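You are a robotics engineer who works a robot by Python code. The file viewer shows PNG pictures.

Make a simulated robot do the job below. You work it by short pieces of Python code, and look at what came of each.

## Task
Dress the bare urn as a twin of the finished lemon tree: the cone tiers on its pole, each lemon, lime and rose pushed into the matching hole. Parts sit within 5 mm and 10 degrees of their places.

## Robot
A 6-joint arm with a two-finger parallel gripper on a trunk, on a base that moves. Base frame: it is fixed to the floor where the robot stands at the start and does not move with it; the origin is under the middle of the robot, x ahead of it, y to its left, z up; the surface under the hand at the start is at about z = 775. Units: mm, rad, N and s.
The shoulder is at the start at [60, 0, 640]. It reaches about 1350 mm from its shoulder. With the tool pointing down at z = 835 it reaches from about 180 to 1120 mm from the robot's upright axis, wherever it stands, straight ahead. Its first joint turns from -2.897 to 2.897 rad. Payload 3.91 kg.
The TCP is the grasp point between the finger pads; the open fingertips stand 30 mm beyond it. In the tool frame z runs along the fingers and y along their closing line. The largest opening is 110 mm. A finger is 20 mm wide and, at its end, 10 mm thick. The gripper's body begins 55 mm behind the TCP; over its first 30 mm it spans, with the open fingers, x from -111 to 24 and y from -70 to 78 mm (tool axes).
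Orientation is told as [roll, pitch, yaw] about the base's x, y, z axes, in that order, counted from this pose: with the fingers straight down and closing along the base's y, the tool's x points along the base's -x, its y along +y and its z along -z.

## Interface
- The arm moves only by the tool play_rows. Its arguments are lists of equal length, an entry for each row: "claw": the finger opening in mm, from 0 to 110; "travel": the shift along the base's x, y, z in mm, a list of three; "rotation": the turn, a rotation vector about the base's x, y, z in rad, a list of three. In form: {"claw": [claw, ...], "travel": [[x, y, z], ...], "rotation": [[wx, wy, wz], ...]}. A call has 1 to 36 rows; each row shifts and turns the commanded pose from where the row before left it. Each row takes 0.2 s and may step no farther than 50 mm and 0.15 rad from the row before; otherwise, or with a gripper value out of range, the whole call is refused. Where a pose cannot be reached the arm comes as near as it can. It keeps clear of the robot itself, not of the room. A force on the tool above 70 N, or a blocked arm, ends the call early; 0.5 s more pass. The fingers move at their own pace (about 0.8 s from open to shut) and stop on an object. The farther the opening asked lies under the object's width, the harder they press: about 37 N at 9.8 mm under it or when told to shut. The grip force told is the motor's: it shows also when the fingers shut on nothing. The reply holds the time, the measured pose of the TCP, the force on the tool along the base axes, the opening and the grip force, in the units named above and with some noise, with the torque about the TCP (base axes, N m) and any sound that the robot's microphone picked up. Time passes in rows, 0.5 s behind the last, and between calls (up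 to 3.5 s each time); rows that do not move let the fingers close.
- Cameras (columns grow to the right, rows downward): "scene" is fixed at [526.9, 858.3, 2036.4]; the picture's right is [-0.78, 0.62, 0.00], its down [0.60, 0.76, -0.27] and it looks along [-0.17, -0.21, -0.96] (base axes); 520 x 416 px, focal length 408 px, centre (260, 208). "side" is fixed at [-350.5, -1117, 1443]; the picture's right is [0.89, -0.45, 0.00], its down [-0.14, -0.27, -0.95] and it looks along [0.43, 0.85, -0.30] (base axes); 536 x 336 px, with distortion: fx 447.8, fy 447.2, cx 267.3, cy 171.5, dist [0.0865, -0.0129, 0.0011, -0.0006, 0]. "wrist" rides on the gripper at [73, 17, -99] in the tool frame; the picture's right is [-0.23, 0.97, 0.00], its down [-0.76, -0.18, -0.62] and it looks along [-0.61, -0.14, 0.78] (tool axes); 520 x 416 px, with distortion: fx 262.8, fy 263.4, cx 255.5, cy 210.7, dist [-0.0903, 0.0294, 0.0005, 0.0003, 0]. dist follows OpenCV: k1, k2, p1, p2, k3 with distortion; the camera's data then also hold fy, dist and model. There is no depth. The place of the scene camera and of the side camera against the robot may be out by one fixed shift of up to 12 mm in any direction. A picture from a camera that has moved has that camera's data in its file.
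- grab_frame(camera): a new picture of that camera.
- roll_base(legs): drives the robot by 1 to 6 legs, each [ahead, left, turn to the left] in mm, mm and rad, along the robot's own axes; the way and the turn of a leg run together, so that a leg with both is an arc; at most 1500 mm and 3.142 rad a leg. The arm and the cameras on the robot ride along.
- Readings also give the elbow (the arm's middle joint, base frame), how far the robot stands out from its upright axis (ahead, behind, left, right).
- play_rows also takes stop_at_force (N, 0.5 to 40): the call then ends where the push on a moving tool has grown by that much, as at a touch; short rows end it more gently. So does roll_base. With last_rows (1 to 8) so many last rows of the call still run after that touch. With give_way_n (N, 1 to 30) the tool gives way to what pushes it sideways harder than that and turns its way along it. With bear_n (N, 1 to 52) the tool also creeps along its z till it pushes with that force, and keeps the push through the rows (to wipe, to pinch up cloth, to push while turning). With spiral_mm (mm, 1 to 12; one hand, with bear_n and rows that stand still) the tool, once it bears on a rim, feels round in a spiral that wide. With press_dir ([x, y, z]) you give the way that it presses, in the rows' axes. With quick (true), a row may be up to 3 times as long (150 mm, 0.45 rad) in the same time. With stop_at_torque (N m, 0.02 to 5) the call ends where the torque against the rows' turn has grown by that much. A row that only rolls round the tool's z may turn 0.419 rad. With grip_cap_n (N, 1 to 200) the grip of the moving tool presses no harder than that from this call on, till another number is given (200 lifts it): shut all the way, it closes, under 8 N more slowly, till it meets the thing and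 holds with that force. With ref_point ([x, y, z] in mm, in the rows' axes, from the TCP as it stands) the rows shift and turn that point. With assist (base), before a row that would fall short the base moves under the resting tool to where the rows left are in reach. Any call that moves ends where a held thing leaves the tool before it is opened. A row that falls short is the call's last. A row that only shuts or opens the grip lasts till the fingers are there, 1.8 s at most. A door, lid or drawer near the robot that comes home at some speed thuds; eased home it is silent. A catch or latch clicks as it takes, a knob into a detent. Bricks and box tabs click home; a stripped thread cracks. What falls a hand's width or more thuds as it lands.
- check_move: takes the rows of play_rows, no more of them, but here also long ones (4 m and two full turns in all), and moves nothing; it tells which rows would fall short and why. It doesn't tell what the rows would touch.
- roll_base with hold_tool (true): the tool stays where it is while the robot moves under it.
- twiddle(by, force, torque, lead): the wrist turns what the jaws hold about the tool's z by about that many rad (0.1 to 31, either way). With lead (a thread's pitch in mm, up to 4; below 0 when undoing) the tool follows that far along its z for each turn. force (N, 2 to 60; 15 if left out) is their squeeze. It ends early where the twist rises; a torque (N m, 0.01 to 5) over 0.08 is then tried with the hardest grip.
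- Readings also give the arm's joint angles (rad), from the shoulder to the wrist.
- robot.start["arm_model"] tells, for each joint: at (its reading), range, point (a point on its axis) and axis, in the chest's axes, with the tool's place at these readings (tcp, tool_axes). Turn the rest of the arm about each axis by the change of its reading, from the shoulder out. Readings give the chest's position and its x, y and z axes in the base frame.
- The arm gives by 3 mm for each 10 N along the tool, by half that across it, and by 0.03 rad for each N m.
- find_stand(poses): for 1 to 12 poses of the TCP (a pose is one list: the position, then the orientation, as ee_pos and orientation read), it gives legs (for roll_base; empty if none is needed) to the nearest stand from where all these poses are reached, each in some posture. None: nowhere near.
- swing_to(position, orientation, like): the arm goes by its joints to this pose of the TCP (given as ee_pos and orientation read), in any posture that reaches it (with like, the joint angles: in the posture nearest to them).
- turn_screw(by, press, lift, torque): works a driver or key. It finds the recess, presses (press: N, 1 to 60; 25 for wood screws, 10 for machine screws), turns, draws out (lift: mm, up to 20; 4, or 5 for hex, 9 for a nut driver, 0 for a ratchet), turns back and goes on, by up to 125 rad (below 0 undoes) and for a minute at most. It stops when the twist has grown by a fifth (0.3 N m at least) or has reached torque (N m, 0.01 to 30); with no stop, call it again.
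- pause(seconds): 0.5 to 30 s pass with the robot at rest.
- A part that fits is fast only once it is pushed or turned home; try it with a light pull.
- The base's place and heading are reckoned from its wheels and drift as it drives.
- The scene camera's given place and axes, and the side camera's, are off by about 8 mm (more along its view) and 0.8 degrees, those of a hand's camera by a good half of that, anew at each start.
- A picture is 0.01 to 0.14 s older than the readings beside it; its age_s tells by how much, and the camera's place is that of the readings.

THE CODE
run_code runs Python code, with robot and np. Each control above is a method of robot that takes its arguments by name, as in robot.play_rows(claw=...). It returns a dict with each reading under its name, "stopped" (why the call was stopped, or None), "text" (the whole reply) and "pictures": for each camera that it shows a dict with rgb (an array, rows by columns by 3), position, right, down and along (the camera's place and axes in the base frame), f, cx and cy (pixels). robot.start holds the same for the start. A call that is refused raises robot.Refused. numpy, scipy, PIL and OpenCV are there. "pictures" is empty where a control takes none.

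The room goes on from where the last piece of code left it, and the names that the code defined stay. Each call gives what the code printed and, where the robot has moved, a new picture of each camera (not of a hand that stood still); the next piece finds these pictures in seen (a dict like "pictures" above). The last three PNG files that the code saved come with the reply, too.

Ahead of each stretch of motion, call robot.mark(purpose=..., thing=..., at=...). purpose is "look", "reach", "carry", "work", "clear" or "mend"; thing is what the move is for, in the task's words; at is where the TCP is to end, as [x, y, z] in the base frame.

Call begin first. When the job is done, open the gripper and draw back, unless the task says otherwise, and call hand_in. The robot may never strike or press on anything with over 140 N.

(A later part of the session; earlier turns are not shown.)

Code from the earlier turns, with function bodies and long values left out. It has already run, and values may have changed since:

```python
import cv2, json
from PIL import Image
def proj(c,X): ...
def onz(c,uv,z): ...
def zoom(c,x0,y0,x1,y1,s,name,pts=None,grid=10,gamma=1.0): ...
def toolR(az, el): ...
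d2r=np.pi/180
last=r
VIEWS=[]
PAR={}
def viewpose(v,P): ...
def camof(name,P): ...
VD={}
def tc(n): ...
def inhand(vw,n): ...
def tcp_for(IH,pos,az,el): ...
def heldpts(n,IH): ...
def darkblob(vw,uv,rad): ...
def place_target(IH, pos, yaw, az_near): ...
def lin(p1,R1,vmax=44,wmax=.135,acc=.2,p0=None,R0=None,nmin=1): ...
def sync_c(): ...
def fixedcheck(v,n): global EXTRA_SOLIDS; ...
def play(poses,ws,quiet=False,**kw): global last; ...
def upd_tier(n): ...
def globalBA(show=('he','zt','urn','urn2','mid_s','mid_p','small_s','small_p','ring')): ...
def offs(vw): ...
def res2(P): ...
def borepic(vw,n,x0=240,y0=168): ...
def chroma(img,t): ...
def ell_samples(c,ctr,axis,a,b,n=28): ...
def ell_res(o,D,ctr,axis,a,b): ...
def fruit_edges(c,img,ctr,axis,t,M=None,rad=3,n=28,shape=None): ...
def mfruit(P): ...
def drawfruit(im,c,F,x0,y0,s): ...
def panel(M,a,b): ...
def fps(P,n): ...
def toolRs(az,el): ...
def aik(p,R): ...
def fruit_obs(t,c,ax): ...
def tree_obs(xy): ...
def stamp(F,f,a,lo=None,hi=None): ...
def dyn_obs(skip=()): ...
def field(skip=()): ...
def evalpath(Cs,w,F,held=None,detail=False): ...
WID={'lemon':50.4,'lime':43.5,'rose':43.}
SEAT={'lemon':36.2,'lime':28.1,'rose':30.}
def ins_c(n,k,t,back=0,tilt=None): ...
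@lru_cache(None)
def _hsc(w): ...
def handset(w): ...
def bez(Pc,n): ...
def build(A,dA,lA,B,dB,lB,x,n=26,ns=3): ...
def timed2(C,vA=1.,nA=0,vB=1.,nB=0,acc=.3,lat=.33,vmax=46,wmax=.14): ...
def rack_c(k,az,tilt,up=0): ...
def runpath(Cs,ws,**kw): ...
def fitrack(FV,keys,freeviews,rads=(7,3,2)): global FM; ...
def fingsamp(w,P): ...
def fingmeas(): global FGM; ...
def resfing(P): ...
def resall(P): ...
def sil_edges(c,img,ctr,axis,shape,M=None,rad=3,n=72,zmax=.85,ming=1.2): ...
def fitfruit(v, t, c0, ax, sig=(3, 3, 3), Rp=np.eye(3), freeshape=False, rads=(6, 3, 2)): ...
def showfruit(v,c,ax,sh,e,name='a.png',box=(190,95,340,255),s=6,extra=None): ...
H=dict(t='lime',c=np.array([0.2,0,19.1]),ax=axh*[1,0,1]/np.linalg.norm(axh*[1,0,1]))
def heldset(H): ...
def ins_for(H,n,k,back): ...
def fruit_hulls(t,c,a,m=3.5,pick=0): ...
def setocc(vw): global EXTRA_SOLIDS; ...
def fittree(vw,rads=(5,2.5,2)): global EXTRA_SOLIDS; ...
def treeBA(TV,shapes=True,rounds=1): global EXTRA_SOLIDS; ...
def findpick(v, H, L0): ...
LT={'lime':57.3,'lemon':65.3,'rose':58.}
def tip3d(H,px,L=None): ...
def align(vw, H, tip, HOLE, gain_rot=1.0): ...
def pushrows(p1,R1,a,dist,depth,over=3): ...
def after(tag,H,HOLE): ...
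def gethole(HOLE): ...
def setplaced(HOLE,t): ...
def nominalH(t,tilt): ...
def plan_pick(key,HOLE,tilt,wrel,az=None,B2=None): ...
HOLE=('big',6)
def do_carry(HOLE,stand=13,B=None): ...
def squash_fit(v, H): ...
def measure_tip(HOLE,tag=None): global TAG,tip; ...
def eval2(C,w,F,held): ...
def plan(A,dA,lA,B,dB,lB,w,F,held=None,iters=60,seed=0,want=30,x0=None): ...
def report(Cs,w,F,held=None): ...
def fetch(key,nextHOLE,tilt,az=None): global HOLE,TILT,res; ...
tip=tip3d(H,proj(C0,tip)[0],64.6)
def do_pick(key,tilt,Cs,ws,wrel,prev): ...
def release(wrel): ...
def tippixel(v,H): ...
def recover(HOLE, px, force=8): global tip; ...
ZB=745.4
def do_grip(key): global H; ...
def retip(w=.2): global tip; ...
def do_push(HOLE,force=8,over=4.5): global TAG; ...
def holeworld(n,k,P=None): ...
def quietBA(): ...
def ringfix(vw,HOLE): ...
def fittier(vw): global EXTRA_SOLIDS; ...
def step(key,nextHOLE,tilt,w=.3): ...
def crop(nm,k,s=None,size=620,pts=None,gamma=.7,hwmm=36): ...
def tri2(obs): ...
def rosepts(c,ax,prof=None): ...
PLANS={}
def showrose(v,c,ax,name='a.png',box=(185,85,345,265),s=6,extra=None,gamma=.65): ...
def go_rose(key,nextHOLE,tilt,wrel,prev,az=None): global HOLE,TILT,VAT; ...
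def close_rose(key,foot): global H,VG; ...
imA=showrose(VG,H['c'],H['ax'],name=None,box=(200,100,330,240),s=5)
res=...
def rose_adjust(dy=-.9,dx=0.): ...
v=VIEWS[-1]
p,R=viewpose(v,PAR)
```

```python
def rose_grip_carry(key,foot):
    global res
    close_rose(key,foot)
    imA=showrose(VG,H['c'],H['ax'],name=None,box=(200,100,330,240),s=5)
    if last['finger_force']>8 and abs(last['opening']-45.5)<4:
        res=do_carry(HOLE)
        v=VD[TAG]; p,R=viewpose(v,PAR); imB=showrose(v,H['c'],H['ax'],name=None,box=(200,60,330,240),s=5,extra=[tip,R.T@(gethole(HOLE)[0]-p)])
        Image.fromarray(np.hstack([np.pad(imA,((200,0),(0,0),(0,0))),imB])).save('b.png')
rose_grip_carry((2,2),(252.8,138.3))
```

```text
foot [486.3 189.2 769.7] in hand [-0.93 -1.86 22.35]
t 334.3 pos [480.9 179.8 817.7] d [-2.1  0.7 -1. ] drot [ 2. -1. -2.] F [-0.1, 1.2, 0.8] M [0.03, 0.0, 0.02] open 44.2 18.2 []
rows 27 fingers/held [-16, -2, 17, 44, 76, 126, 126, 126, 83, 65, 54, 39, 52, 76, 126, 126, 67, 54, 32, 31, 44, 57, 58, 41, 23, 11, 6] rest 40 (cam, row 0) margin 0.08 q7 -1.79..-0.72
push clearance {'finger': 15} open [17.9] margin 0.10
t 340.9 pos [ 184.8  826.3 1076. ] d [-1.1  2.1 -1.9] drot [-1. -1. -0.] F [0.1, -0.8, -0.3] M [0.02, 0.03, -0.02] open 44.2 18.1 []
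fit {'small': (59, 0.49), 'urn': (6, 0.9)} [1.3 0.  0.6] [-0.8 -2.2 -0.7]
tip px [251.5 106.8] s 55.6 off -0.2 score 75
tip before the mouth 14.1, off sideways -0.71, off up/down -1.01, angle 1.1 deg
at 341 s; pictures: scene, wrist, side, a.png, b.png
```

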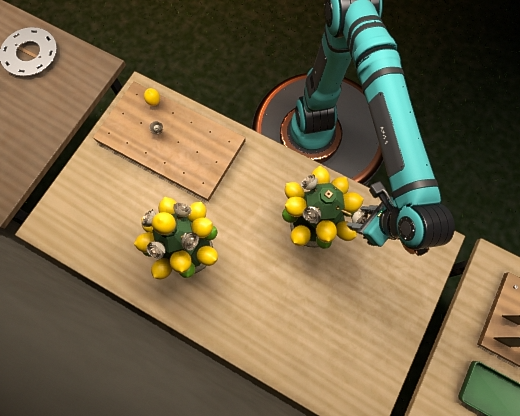

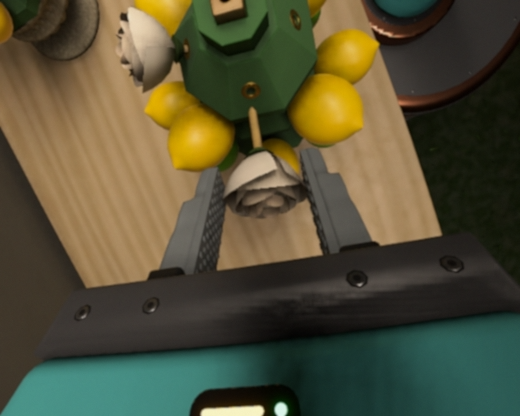

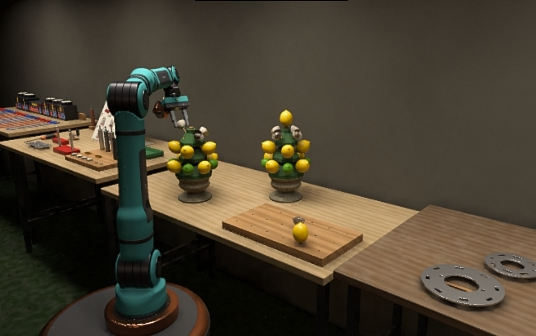

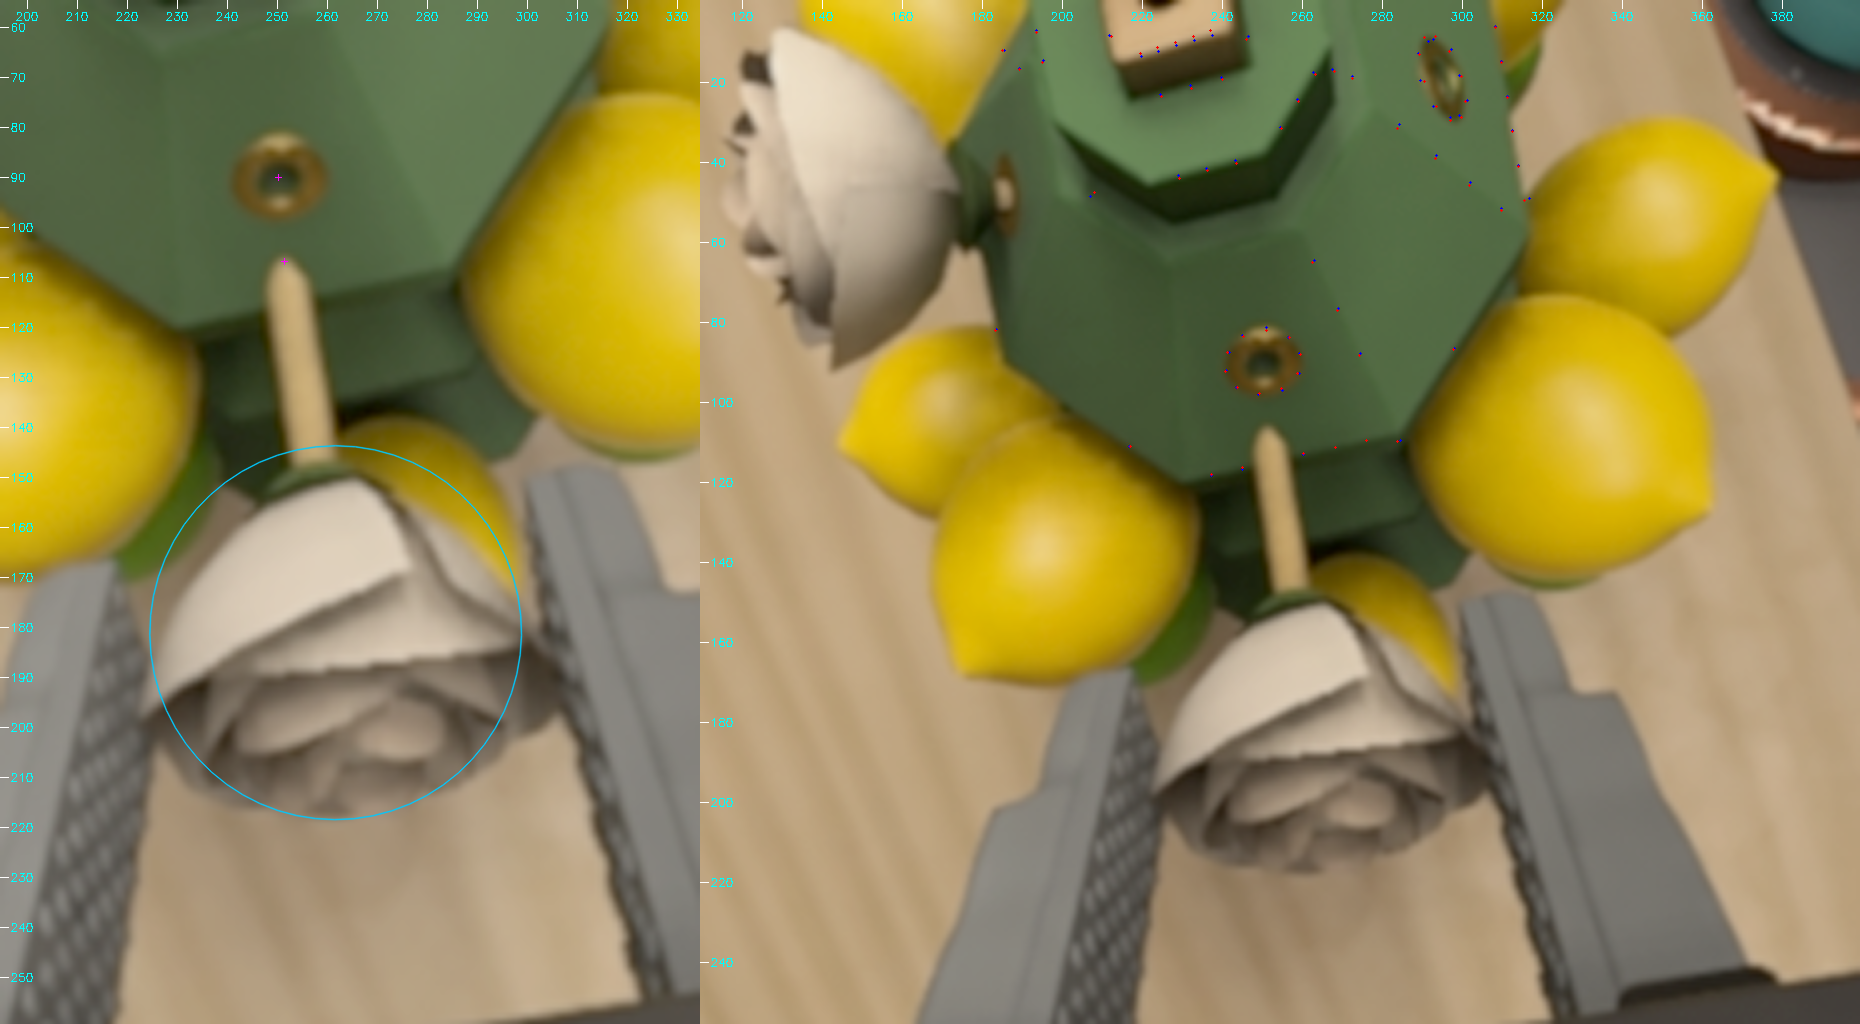

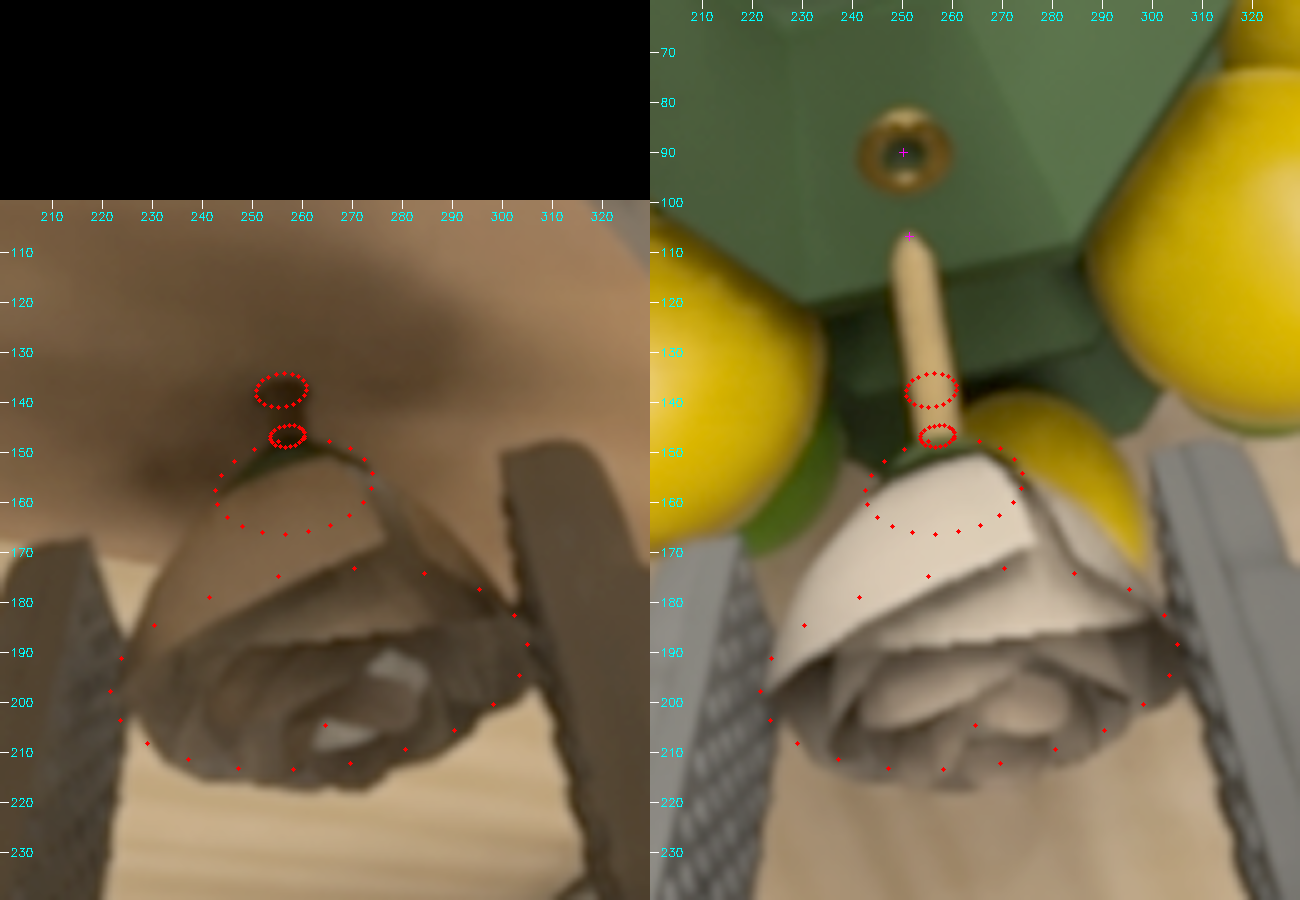

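```python
rose_adjust(.3)
step(None,None,None)
v=VIEWS[-1]; p,R=viewpose(v,PAR); showrose(v,H['c'],H['ax'],name='b.png',box=(185,65,345,245),s=4,extra=[R.T@(gethole(HOLE)[0]-p)])
```

```text
dz -0.33
{'mid': (1, 0.06), 'small': (65, 0.22), 'urn': (6, 0.11)} [[-0.014, -0.008, 0.0, 0.0, -0.0, 0.001], [-0.158, -0.247, 0.033, 0.006, 0.003, 0.009]]
L from rack 54.3, from picture 54.9
ring offset side -0.02 up -0.17 radius 6.48 n 35
tip before the mouth 14.3, off sideways -0.95, off up/down -0.86, angle 1.9 deg
fit {'big': (2, 1.95), 'mid': (3, 1.82), 'small': (66, 0.28), 'urn': (13, 0.17)} [ 0.6  0.2 -0.2] [-0.6 -0.5  0.1]
tip before the mouth 3.5, off sideways 0.18, off up/down 1.46, angle 0.0 deg
STOP: stopped in row 10: the force on the tool changed by as much as was asked; the commanded pose now lies on the row's line, as far along as the tool got
t 345.0 pos [ 192.6  787.1 1054.9] d [ 0.5 -0.2  0.4] drot [ 3. -1.  3.] F [-0.4, 2.5, 0.9] M [0.13, 0.02, 0.03] open 44.2 18.4 ["stopped in row 10: the force on the tool changed by as much as was asked; the commanded pose now lies on the row's line, as far along as the tool got"]
fit {'small': (83, 0.38), 'urn': (20, 0.45)} [-0.   0.2  0.1] [2.7 0.3 0.1]
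centre from mouth 24.7 (seat 25.7), sideways -0.01, up 0.87 force along axis 2.6
tip depth 29.7
at 345 s; pictures: scene, wrist, side, b.png
```

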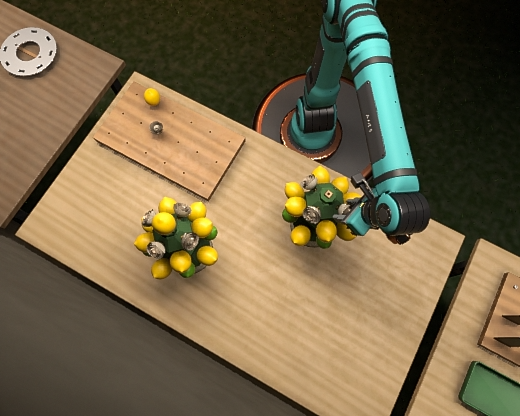

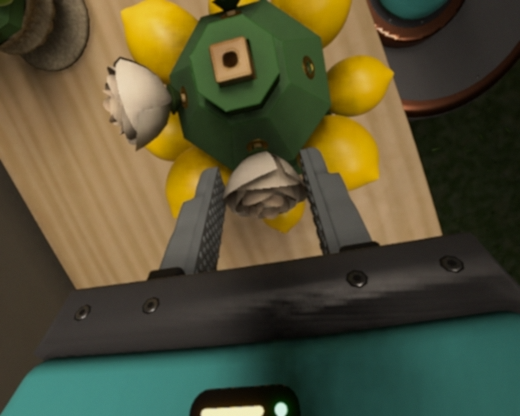

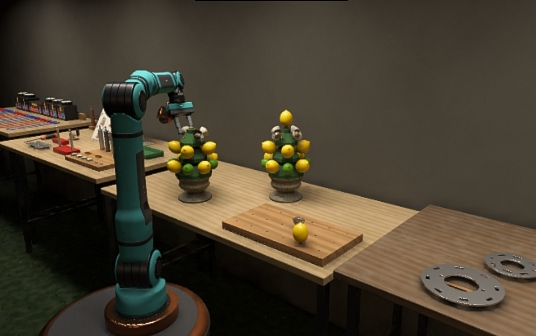

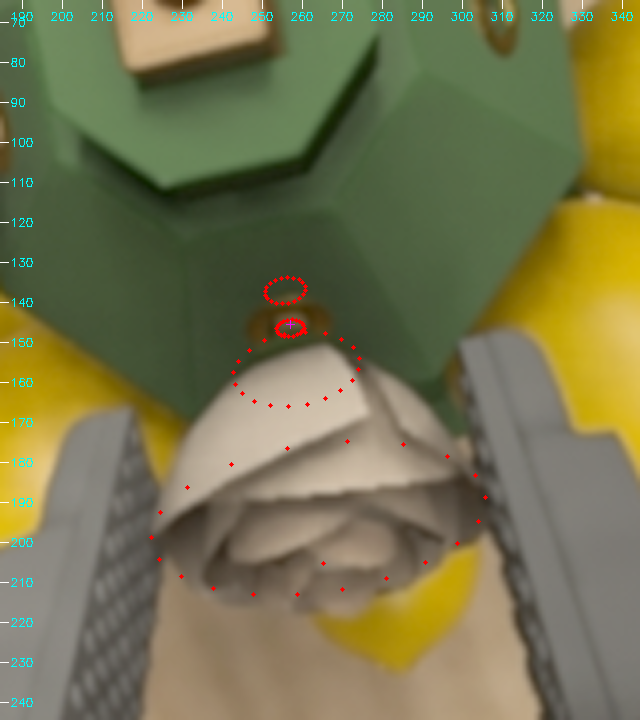

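```python
setplaced(HOLE,'rose'); go_rose((1,2),('small',4),24*d2r,55,'rose')
```

```text
rack headings [(360, np.float64(62.2), 19), (310, np.float64(62.8), 19), (290, np.float64(63.0), 19), (370, np.float64(63.1), 19)]
rows 26 fingers/held [8, 12, 23, 37, 48, 51, 48, 42, 54, 80, 150, 150, 150, 150, 150, 150, 150, 150, 150, 150, 81, 56, 45, 37, 25, 20] rest 61 (body, row 0) margin -0.48 q7 -0.74..-3.47
start with release opening [ 4.5  9.3 21.  35.4]
Traceback (most recent call last):
  File "code104", line 1, in <module>
    setplaced(HOLE,'rose'); go_rose((1,2),('small',4),24*d2r,55,'rose')
                            ~~~~~~~^^^^^^^^^^^^^^^^^^^^^^^^^^^^^^^^^^^^
  File "code93", line 11, in go_rose
    assert d[1:].min()>2 and mg.min()>.03
           ^^^^^^^^^^^^^^^^^^^^^^^^^^^^^^
AssertionError
at 345 s; pictures: none, as the robot has not moved
```

```python
go_rose((1,2),('small',4),24*d2r,55,'rose',az=300*d2r)
```

```text
rack headings [(300, np.float64(63.2), 19)]
rows 26 fingers/held [8, 11, 17, 25, 33, 40, 36, 33, 38, 66, 150, 150, 150, 150, 150, 150, 150, 150, 150, 150, 87, 61, 45, 37, 25, 20] rest 25 (body, row 25) margin 0.12 q7 -0.74..-2.66
start with release opening [ 4.5  8.3 14.4 23.7]
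t 352.1 pos [411.2 150.2 818. ] d [-0.4  0.9 -1.3] drot [ 1. -1. -4.] F [0.5, 0.4, -0.4] M [0.0, -0.02, 0.01] open 63.5 0.1 []
nominal in hand [ 0.    0.68 19.89]
at 352 s; pictures: scene, wrist, side, a.png
```

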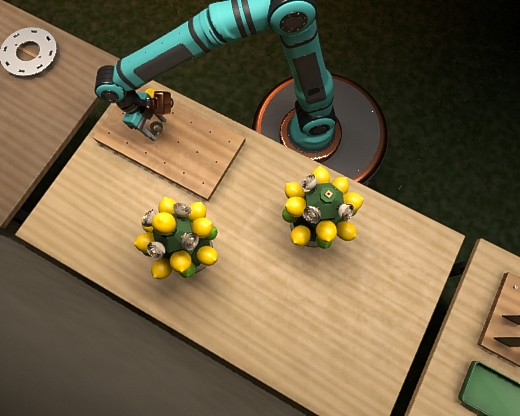

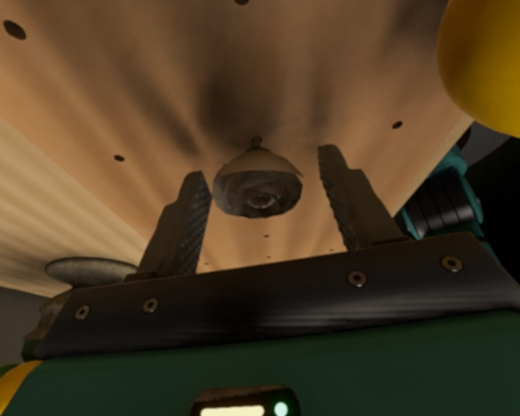

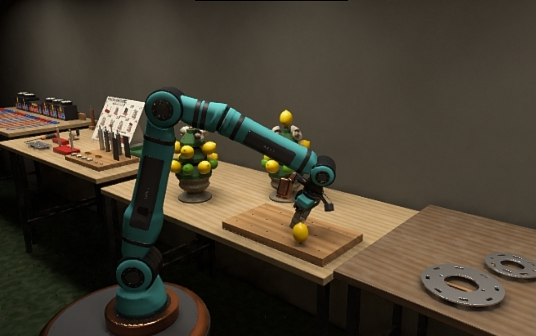

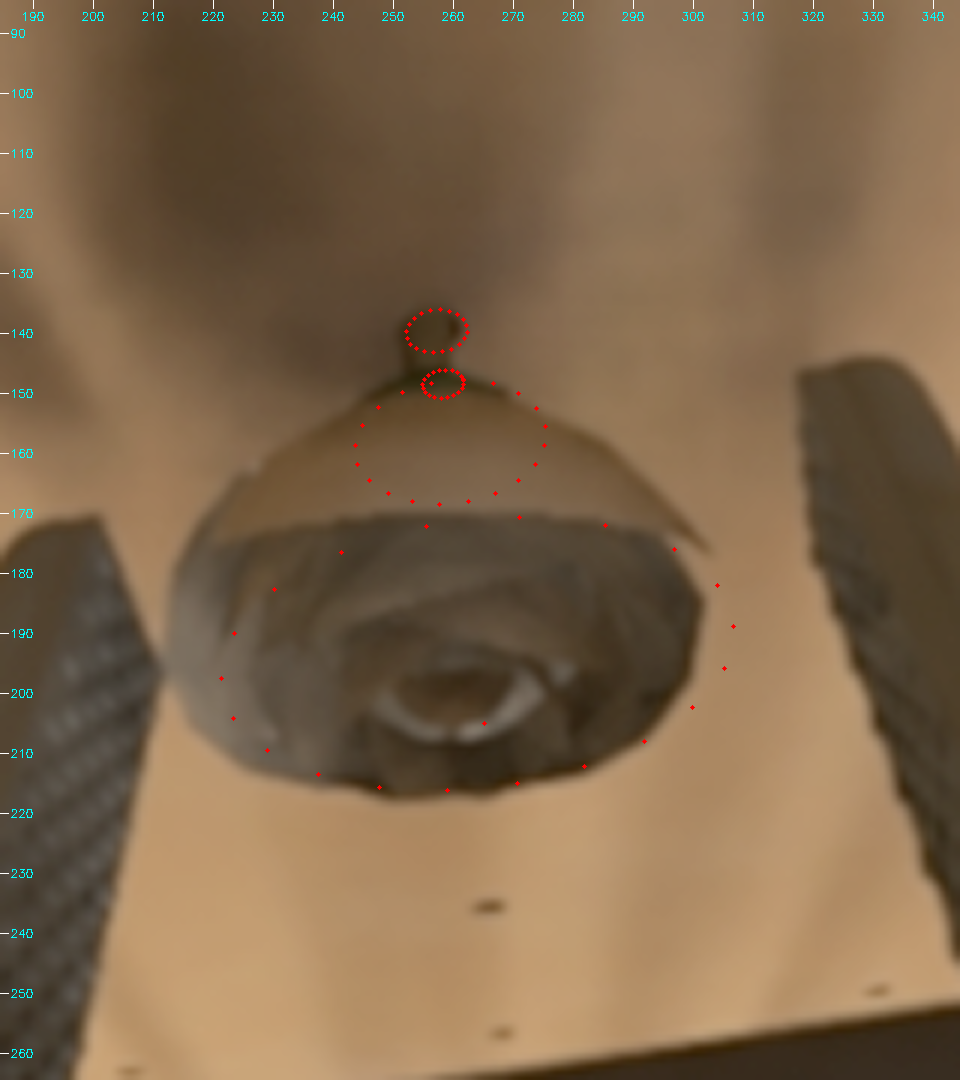

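```python
rose_grip_carry((1,2),(255.0,139.5))
```

```text
foot [408.4 156.1 769.7] in hand [ 0.59 -0.6  19.63]
t 353.3 pos [412.  149.1 817.8] d [-0.3 -0.6 -1.5] drot [ 4.  3. -2.] F [-0.7, 0.9, 0.1] M [0.01, 0.01, 0.02] open 47.1 14.1 []
rows 23 fingers/held [-15, 0, 20, 46, 74, 126, 126, 126, 126, 126, 126, 126, 126, 126, 126, 86, 63, 58, 57, 43, 24, 11, 7] rest 32 (body, row 0) margin 0.34 q7 -2.66..-2.06
push clearance {'finger': 15} open [16.5] margin 0.53
t 359.3 pos [ 103.1  707.  1072.1] d [ 0.   1.2 -2.3] drot [ 0.  3. -1.] F [-0.5, 0.2, -0.5] M [0.03, 0.0, 0.0] open 47.0 18.6 []
fit {'mid': (1, 1.91), 'small': (50, 0.39), 'urn': (9, 0.44)} [0.7 0.2 0.7] [ 1.4 -2.3 -0.2]
tip px [253.7 109.3] s 56.1 off 1.5 score 72
tip before the mouth 11.8, off sideways -0.19, off up/down 0.52, angle 1.6 deg
at 359 s; pictures: scene, wrist, side, a.png, b.png
```

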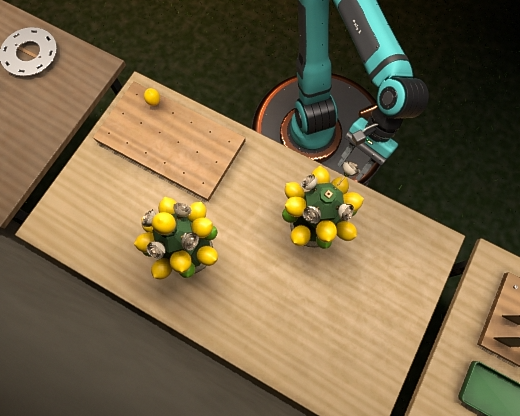

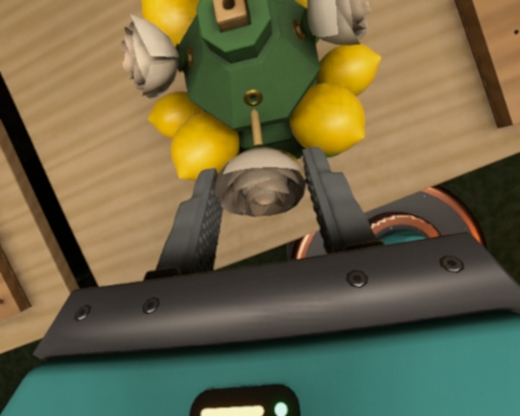

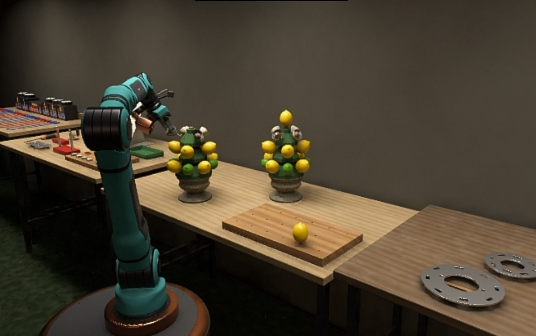

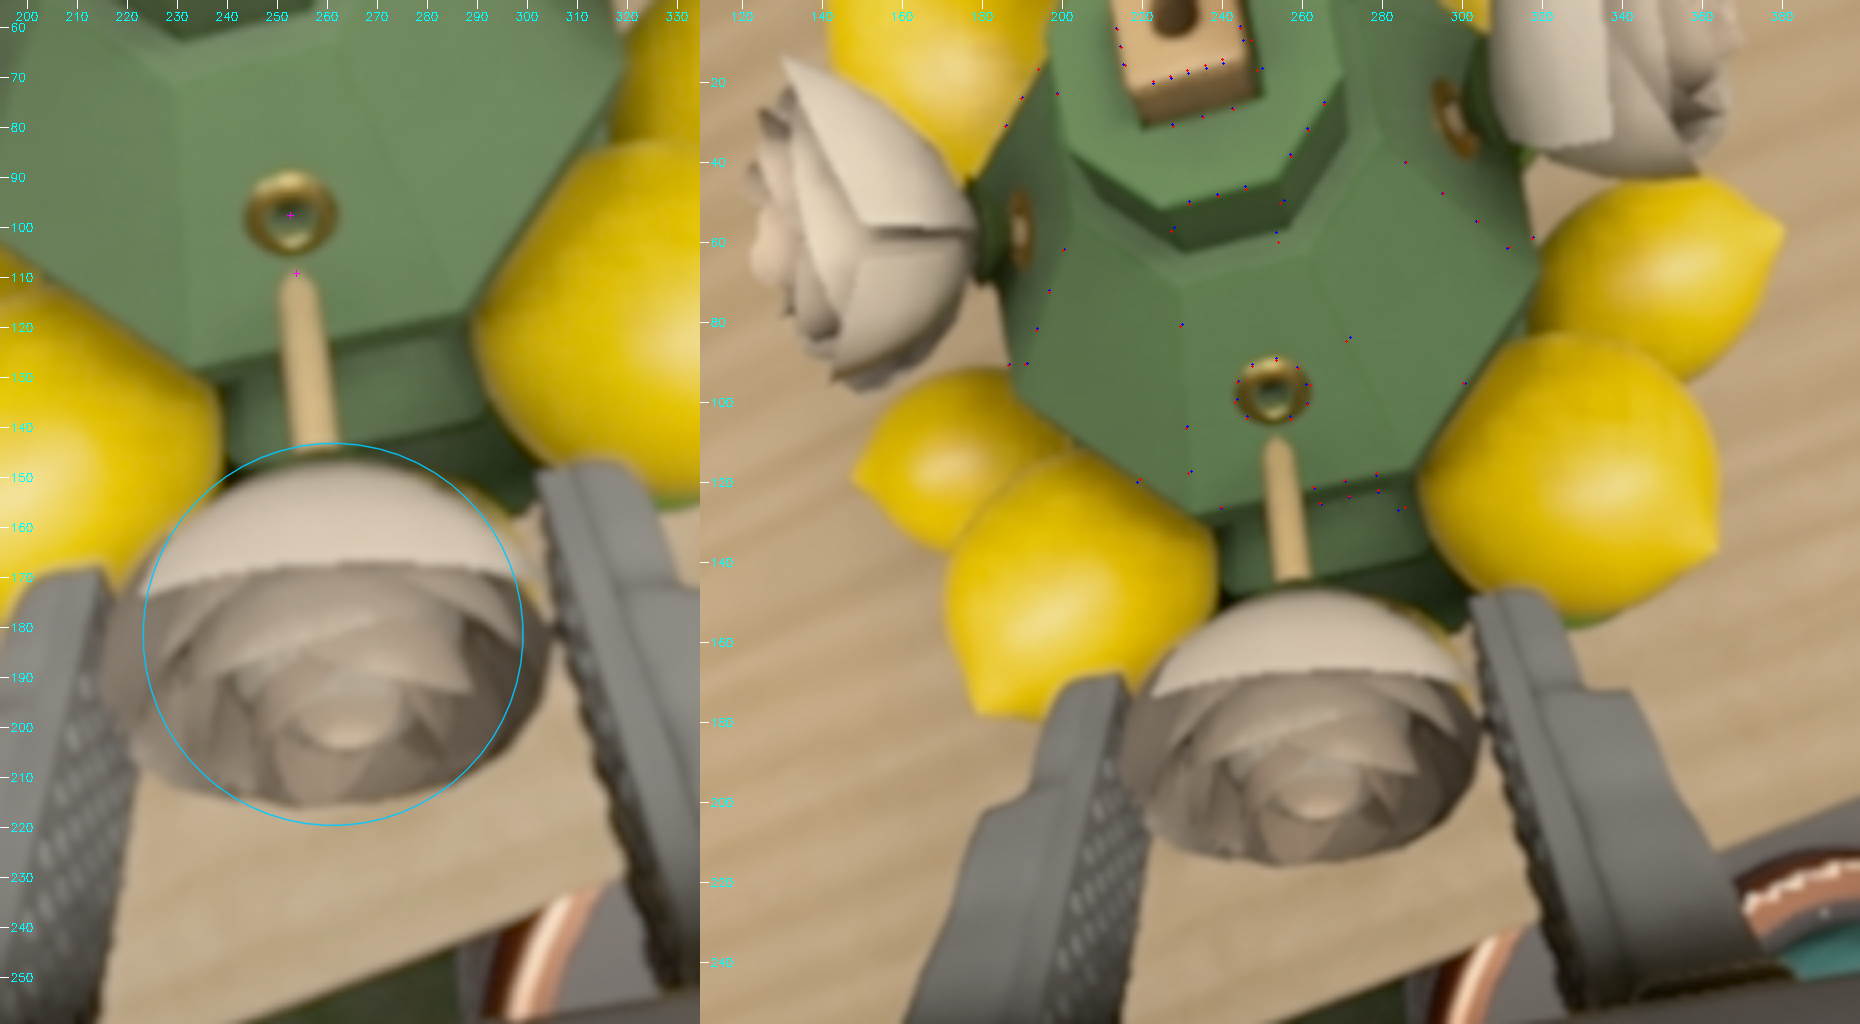

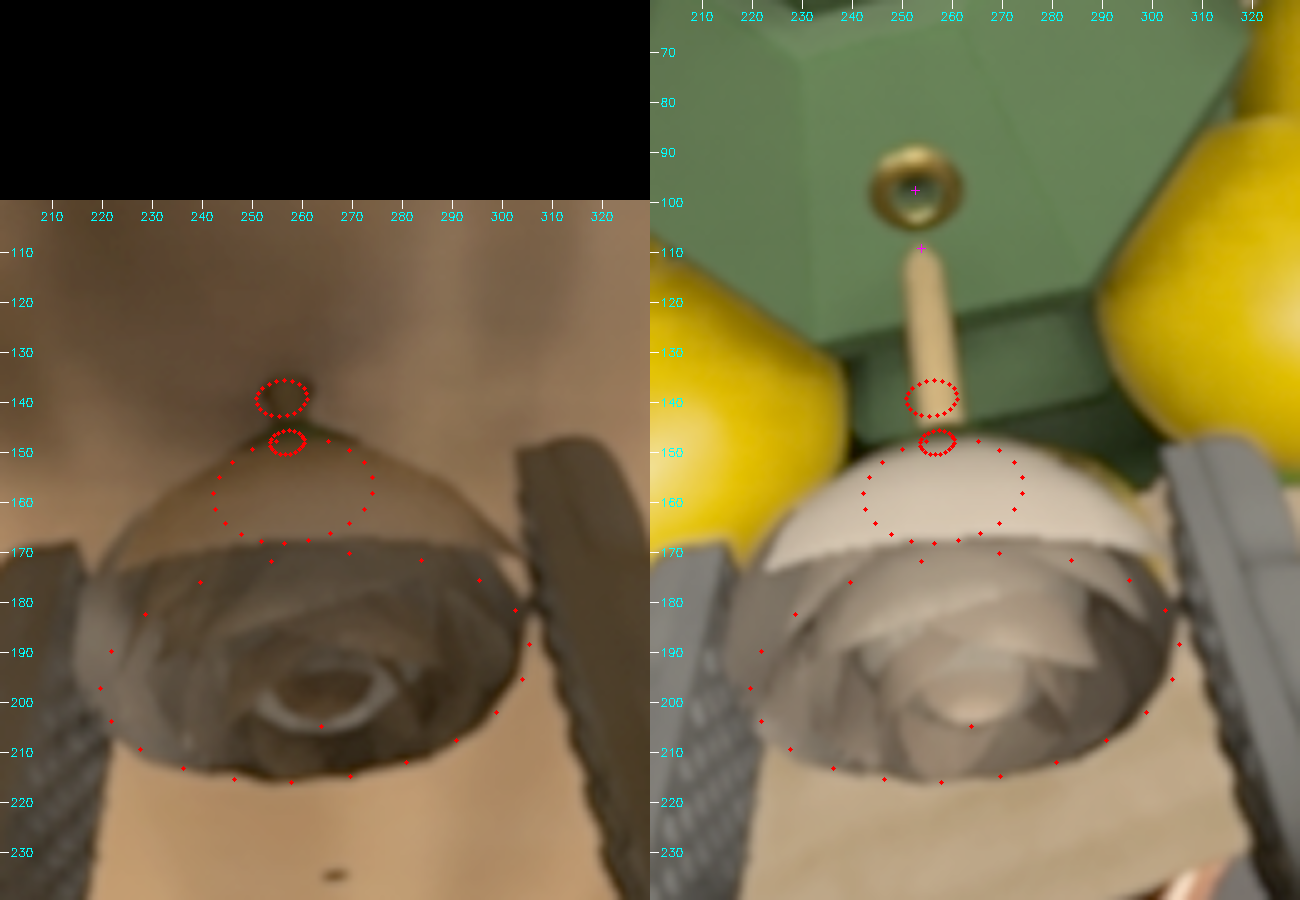

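```python
rose_adjust(.4,1.1)
step(None,None,None,w=.2)
v=VIEWS[-1]; p,R=viewpose(v,PAR); showrose(v,H['c'],H['ax'],name='b.png',box=(185,65,345,245),s=4,extra=[R.T@(gethole(HOLE)[0]-p)])
```

```text
dz 0.11
{'mid': (1, 0.71), 'small': (46, 0.24), 'urn': (9, 0.16)} [[-0.072, 0.135, -0.003, -0.0, -0.0, -0.012], [0.152, -0.137, 0.025, -0.0, 0.007, 0.001]]
L from rack 54.0, from picture 54.1
ring offset side 0.07 up 0.76 radius 6.13 n 29
tip before the mouth 11.4, off sideways -0.42, off up/down -0.38, angle 0.9 deg
fit {'mid': (1, 0.75), 'small': (49, 0.27), 'urn': (13, 0.14)} [0.3 0.2 0.5] [-0.5 -1.7  0.5]
tip before the mouth 3.7, off sideways -0.21, off up/down 0.61, angle 0.0 deg
STOP: stopped in row 10: the force on the tool changed by as much as was asked; the commanded pose now lies on the row's line, as far along as the tool got
t 363.3 pos [ 137.3  710.  1049.9] d [-0.4 -0.8 -0.8] drot [-1.  1.  5.] F [0.8, 1.1, 0.2] M [0.04, -0.04, -0.01] open 47.0 18.5 ["stopped in row 10: the force on the tool changed by as much as was asked; the commanded pose now lies on the row's line, as far along as the tool got"]
fit {'small': (47, 0.53), 'urn': (20, 0.39)} [ 0.4 -0.  -0.4] [ 0.2  1.8 -2.1]
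centre from mouth 25.2 (seat 25.7), sideways 1.03, up -0.80 force along axis -0.7
tip depth 28.9
at 363 s; pictures: scene, wrist, side, b.png
```

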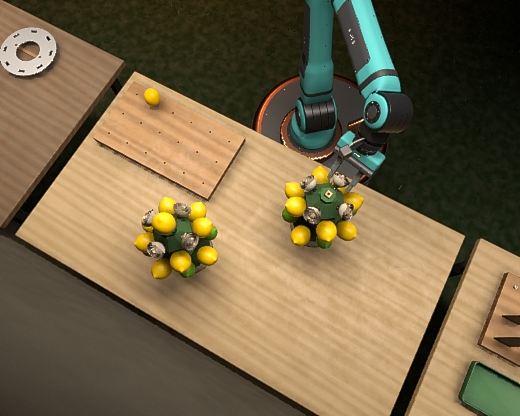

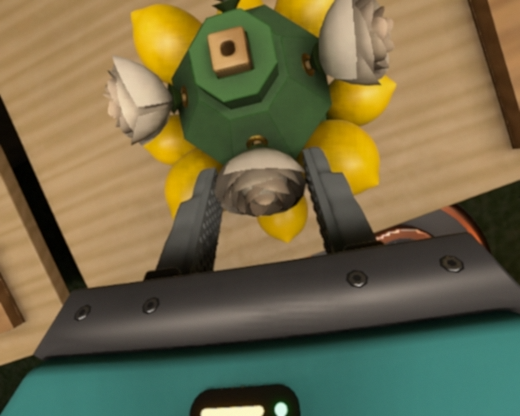

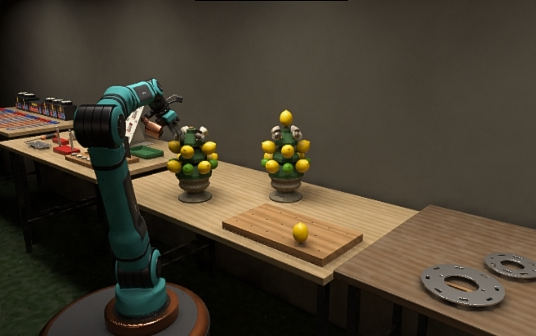

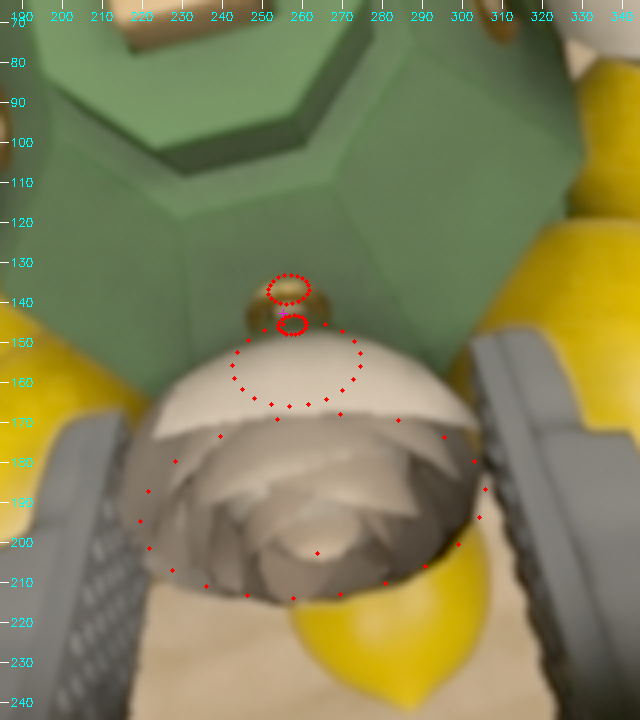

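```python
setplaced(HOLE,'rose'); F=field()
h,a=gethole(('top',0)); print(h)
obs=[];ims=[]
for v in VIEWS[-20:]:
    nm=v['tag']
    if not nm.startswith(('in','near')): continue
    c=camof(nm,PAR); uv=proj(c,h[None])[0]
    if not(12<uv[1]<300): continue
    g=v['f32'].sum(2); x0,y0=int(uv[0])-11,int(uv[1])-11; G=g[y0:y0+23,x0:x0+23]
    hi=np.percentile(G,80); lo=np.percentile(G,10); m=(G<(hi+lo)/2).astype(np.uint8); n_,lab=cv2.connectedComponents(m); mm=lab==lab[11,11]
    yy,xx=np.nonzero(mm); px=np.array([xx.mean()+x0,yy.mean()+y0]); obs.append((nm,px)); print(nm,uv.round(1),px.round(1),mm.sum(),(onz(c,px[None],h[2])[0]-h).round(2),'r %.2f'%(np.sqrt(mm.sum()/np.pi)*((h-c['position'])@c['along'])/263))
    ims.append(zoom(v,uv[0]-30,max(0,uv[1]-30),uv[0]+30,max(0,uv[1]-30)+60,5,None,pts=np.array([uv,px]))[:295,:295])
print(tri2(obs))
Image.fromarray(np.hstack(ims[-6:])).save('a.png')
def top_for(Hn,az,back):
    h,a=gethole(('top',0)); el=np.pi/2+np.arctan2(-Hn['ax'][0],-Hn['ax'][2]); return np.r_[h+a*(SEAT[Hn['t']]+back)-toolR(az,el)@Hn['c'],az,el]
for td in(0,10,18,25):
    Hn=nominalH('lemon',td*d2r); out=[]
    for azd in range(60,400,20):
        Cp=np.array([top_for(Hn,azd*d2r,b) for b in(50,20,0)]); dd,q,mg=evalpath(Cp,60,F); out.append('%d:%.2f/%d'%(azd,mg.min(),dd.min()))
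    print(td,' '.join(out))
```

```text
[ 203.727  724.552 1060.719]
near13_76 [228.4  21. ] [228.2  21.5] 132 [-0.09 -0.2   0.  ] r 3.14
in13_77 [232.2  57.8] [231.9  58.1] 181 [-0.12 -0.13  0.  ] r 3.19
in14_82 [227.4  59.8] [227.   59.9] 218 [ 0.05 -0.14  0.  ] r 3.24
near15_86 [224.9  14.3] [224.7  13.6] 152 [ 0.09 -0.32  0.  ] r 3.14
in15_87 [229.8  58.9] [229.7  59. ] 201 [0.03 0.05 0.  ] r 3.19
near16_91 [229.5  13. ] [229.8  12.5] 145 [ 0.23 -0.14  0.  ] r 3.14
in16_92 [227.4  47.8] [227.6  47.9] 196 [-0.08 -0.08  0.  ] r 3.16
(array([ 203.728,  724.411, 1060.797]), [array([ 0.1, -0.2]), array([ 0.2, -0.1]), array([-0.1, -0.2]), array([0.2, 0.3]), array([ 0. , -0.6]), array([-0. ,  0.4]), array([ 0.1, -0.3])])
0 60:0.09/32 80:0.26/31 100:0.26/31 120:0.26/30 140:0.26/32 160:0.26/32 180:0.26/30 200:0.26/30 220:0.26/32 240:0.26/32 260:0.26/31 280:0.26/31 300:0.26/30 320:0.26/32 340:0.26/32 360:0.26/30 380:0.26/30
10 60:0.08/31 80:0.12/30 100:0.16/30 120:0.21/29 140:0.27/31 160:0.32/31 180:0.37/30 200:0.41/29 220:0.43/31 240:0.43/31 260:0.40/29 280:0.36/30 300:0.30/30 320:0.25/31 340:0.19/31 360:0.15/29 380:0.12/30
18 60:-0.02/30 80:0.02/29 100:0.08/29 120:0.16/29 140:0.26/30 160:0.36/30 180:0.46/29 200:0.53/28 220:0.57/30 240:0.56/30 260:0.51/29 280:0.43/28 300:0.33/29 320:0.23/30 340:0.13/30 360:0.06/28 380:0.00/29
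25 60:-0.12/30 80:-0.07/29 100:0.01/28 120:0.12/28 140:0.25/29 160:0.39/30 180:0.53/28 200:0.64/28 220:0.70/30 240:0.69/30 260:0.61/29 280:0.48/28 300:0.34/29 320:0.21/30 340:0.08/30 360:-0.02/28 380:-0.09/28
at 363 s; pictures: a.png
```

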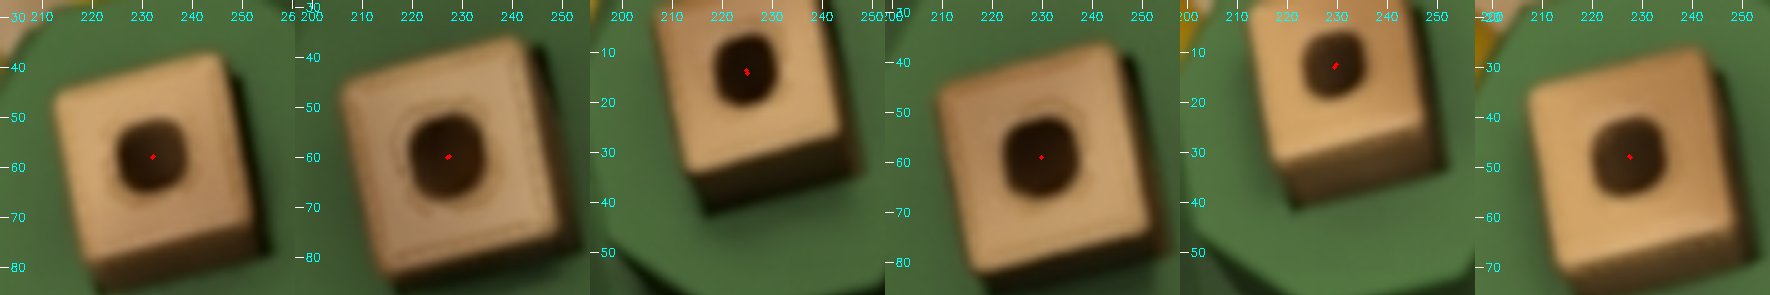

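```python
tilt=18*d2r; AZT=320*d2r; B2=top_for(nominalH('lemon',tilt),AZT,LT['lemon']-SEAT['lemon']+13)
for azd in(270,285,298):
    Cs,ws,d,mg=plan_pick((0,1),('top',0),tilt,57,az=azd*d2r,B2=B2); PLANS[azd]=(Cs,ws,d,mg)
```

```text
rack headings [(270, np.float64(61.7), 30)]
rows 25 fingers/held [9, 12, 21, 33, 43, 57, 70, 88, 150, 150, 150, 150, 150, 150, 150, 150, 150, 150, 150, 150, 150, 69, 48, 35, 30] rest 59 (body, row 0) margin 0.47 q7 -2.14..-2.36
start with release opening [ 4.7  8.8 19.2 33.3]
rack headings [(285, np.float64(60.5), 30)]
rows 25 fingers/held [9, 12, 19, 29, 39, 54, 69, 86, 150, 150, 150, 150, 150, 150, 150, 150, 150, 150, 150, 150, 150, 69, 48, 35, 30] rest 59 (body, row 0) margin 0.40 q7 -2.14..-2.57
start with release opening [ 4.7  8.3 16.4 29.1]
rack headings [(298, np.float64(59.8), 30)]
rows 25 fingers/held [9, 12, 20, 31, 40, 55, 69, 86, 150, 150, 150, 150, 150, 150, 150, 150, 150, 150, 150, 150, 150, 69, 48, 35, 30] rest 59 (body, row 0) margin 0.23 q7 -2.14..-2.76
start with release opening [ 4.7  8.5 17.8 30.6]
at 363 s; pictures: none, as the robot has not moved
```

```python
Cs,ws,d,mg=PLANS[298]; HOLE=('top',0); TILT=tilt
if do_pick((0,1),tilt,Cs,ws,57,'rose'):
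    assert last['finger_force']>10 and abs(last['opening']-WID['lemon'])<9
    res=do_carry(HOLE,B=top_for(H,AZT,LT['lemon']-SEAT['lemon']+13))
```

```text
t 370.5 pos [359.7  51.5 826.4] d [ 0.2 -0.5 -3.4] drot [ 4. -4. -2.] F [0.5, -0.5, -0.1] M [0.01, -0.01, 0.01] open 66.2 0.0 []
in hand [ 1.626  0.644 17.787] shape [26.514 32.223] 53 0.15 world [356.695  54.094 809.646] vs [356.1  57.2 809.8]
t 372.2 pos [360.1  51.6 826.8] d [ 1.  -0.2 -3. ] drot [ 3. -2. -2.] F [-0.6, 0.1, 0.8] M [0.01, 0.03, -0.02] open 50.9 18.1 []
rows 24 fingers/held [-15, 1, 22, 50, 79, 123, 123, 123, 123, 123, 123, 123, 123, 123, 123, 123, 123, 73, 63, 61, 44, 27, 14, 10] rest 78 (fore, row 0) margin 0.12 q7 -2.76..-1.72
push clearance {'finger': 26} open [29.2] margin 0.25
t 378.4 pos [ 207.   721.  1153.3] d [ 0.2 -1.  -2.1] drot [4. 1. 2.] F [0.2, 0.1, -0.6] M [0.02, 0.0, 0.05] open 50.6 17.7 []
fit {'small': (44, 0.52), 'urn': (16, 0.49)} [ 0.9 -0.9  0.3] [-0.6 -2.  -0.7]
held centre [ 1.65  0.12 18.08] was [ 1.63  0.   17.79] ay 25.4 grow 0.00 33
tip px [261.4 113.3] s 57.8 off 7.6 score 17
tip before the mouth 11.3, off sideways 4.93, off up/down -3.84, angle 6.1 deg
at 378 s; pictures: scene, wrist, side, c.png, a.png
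```

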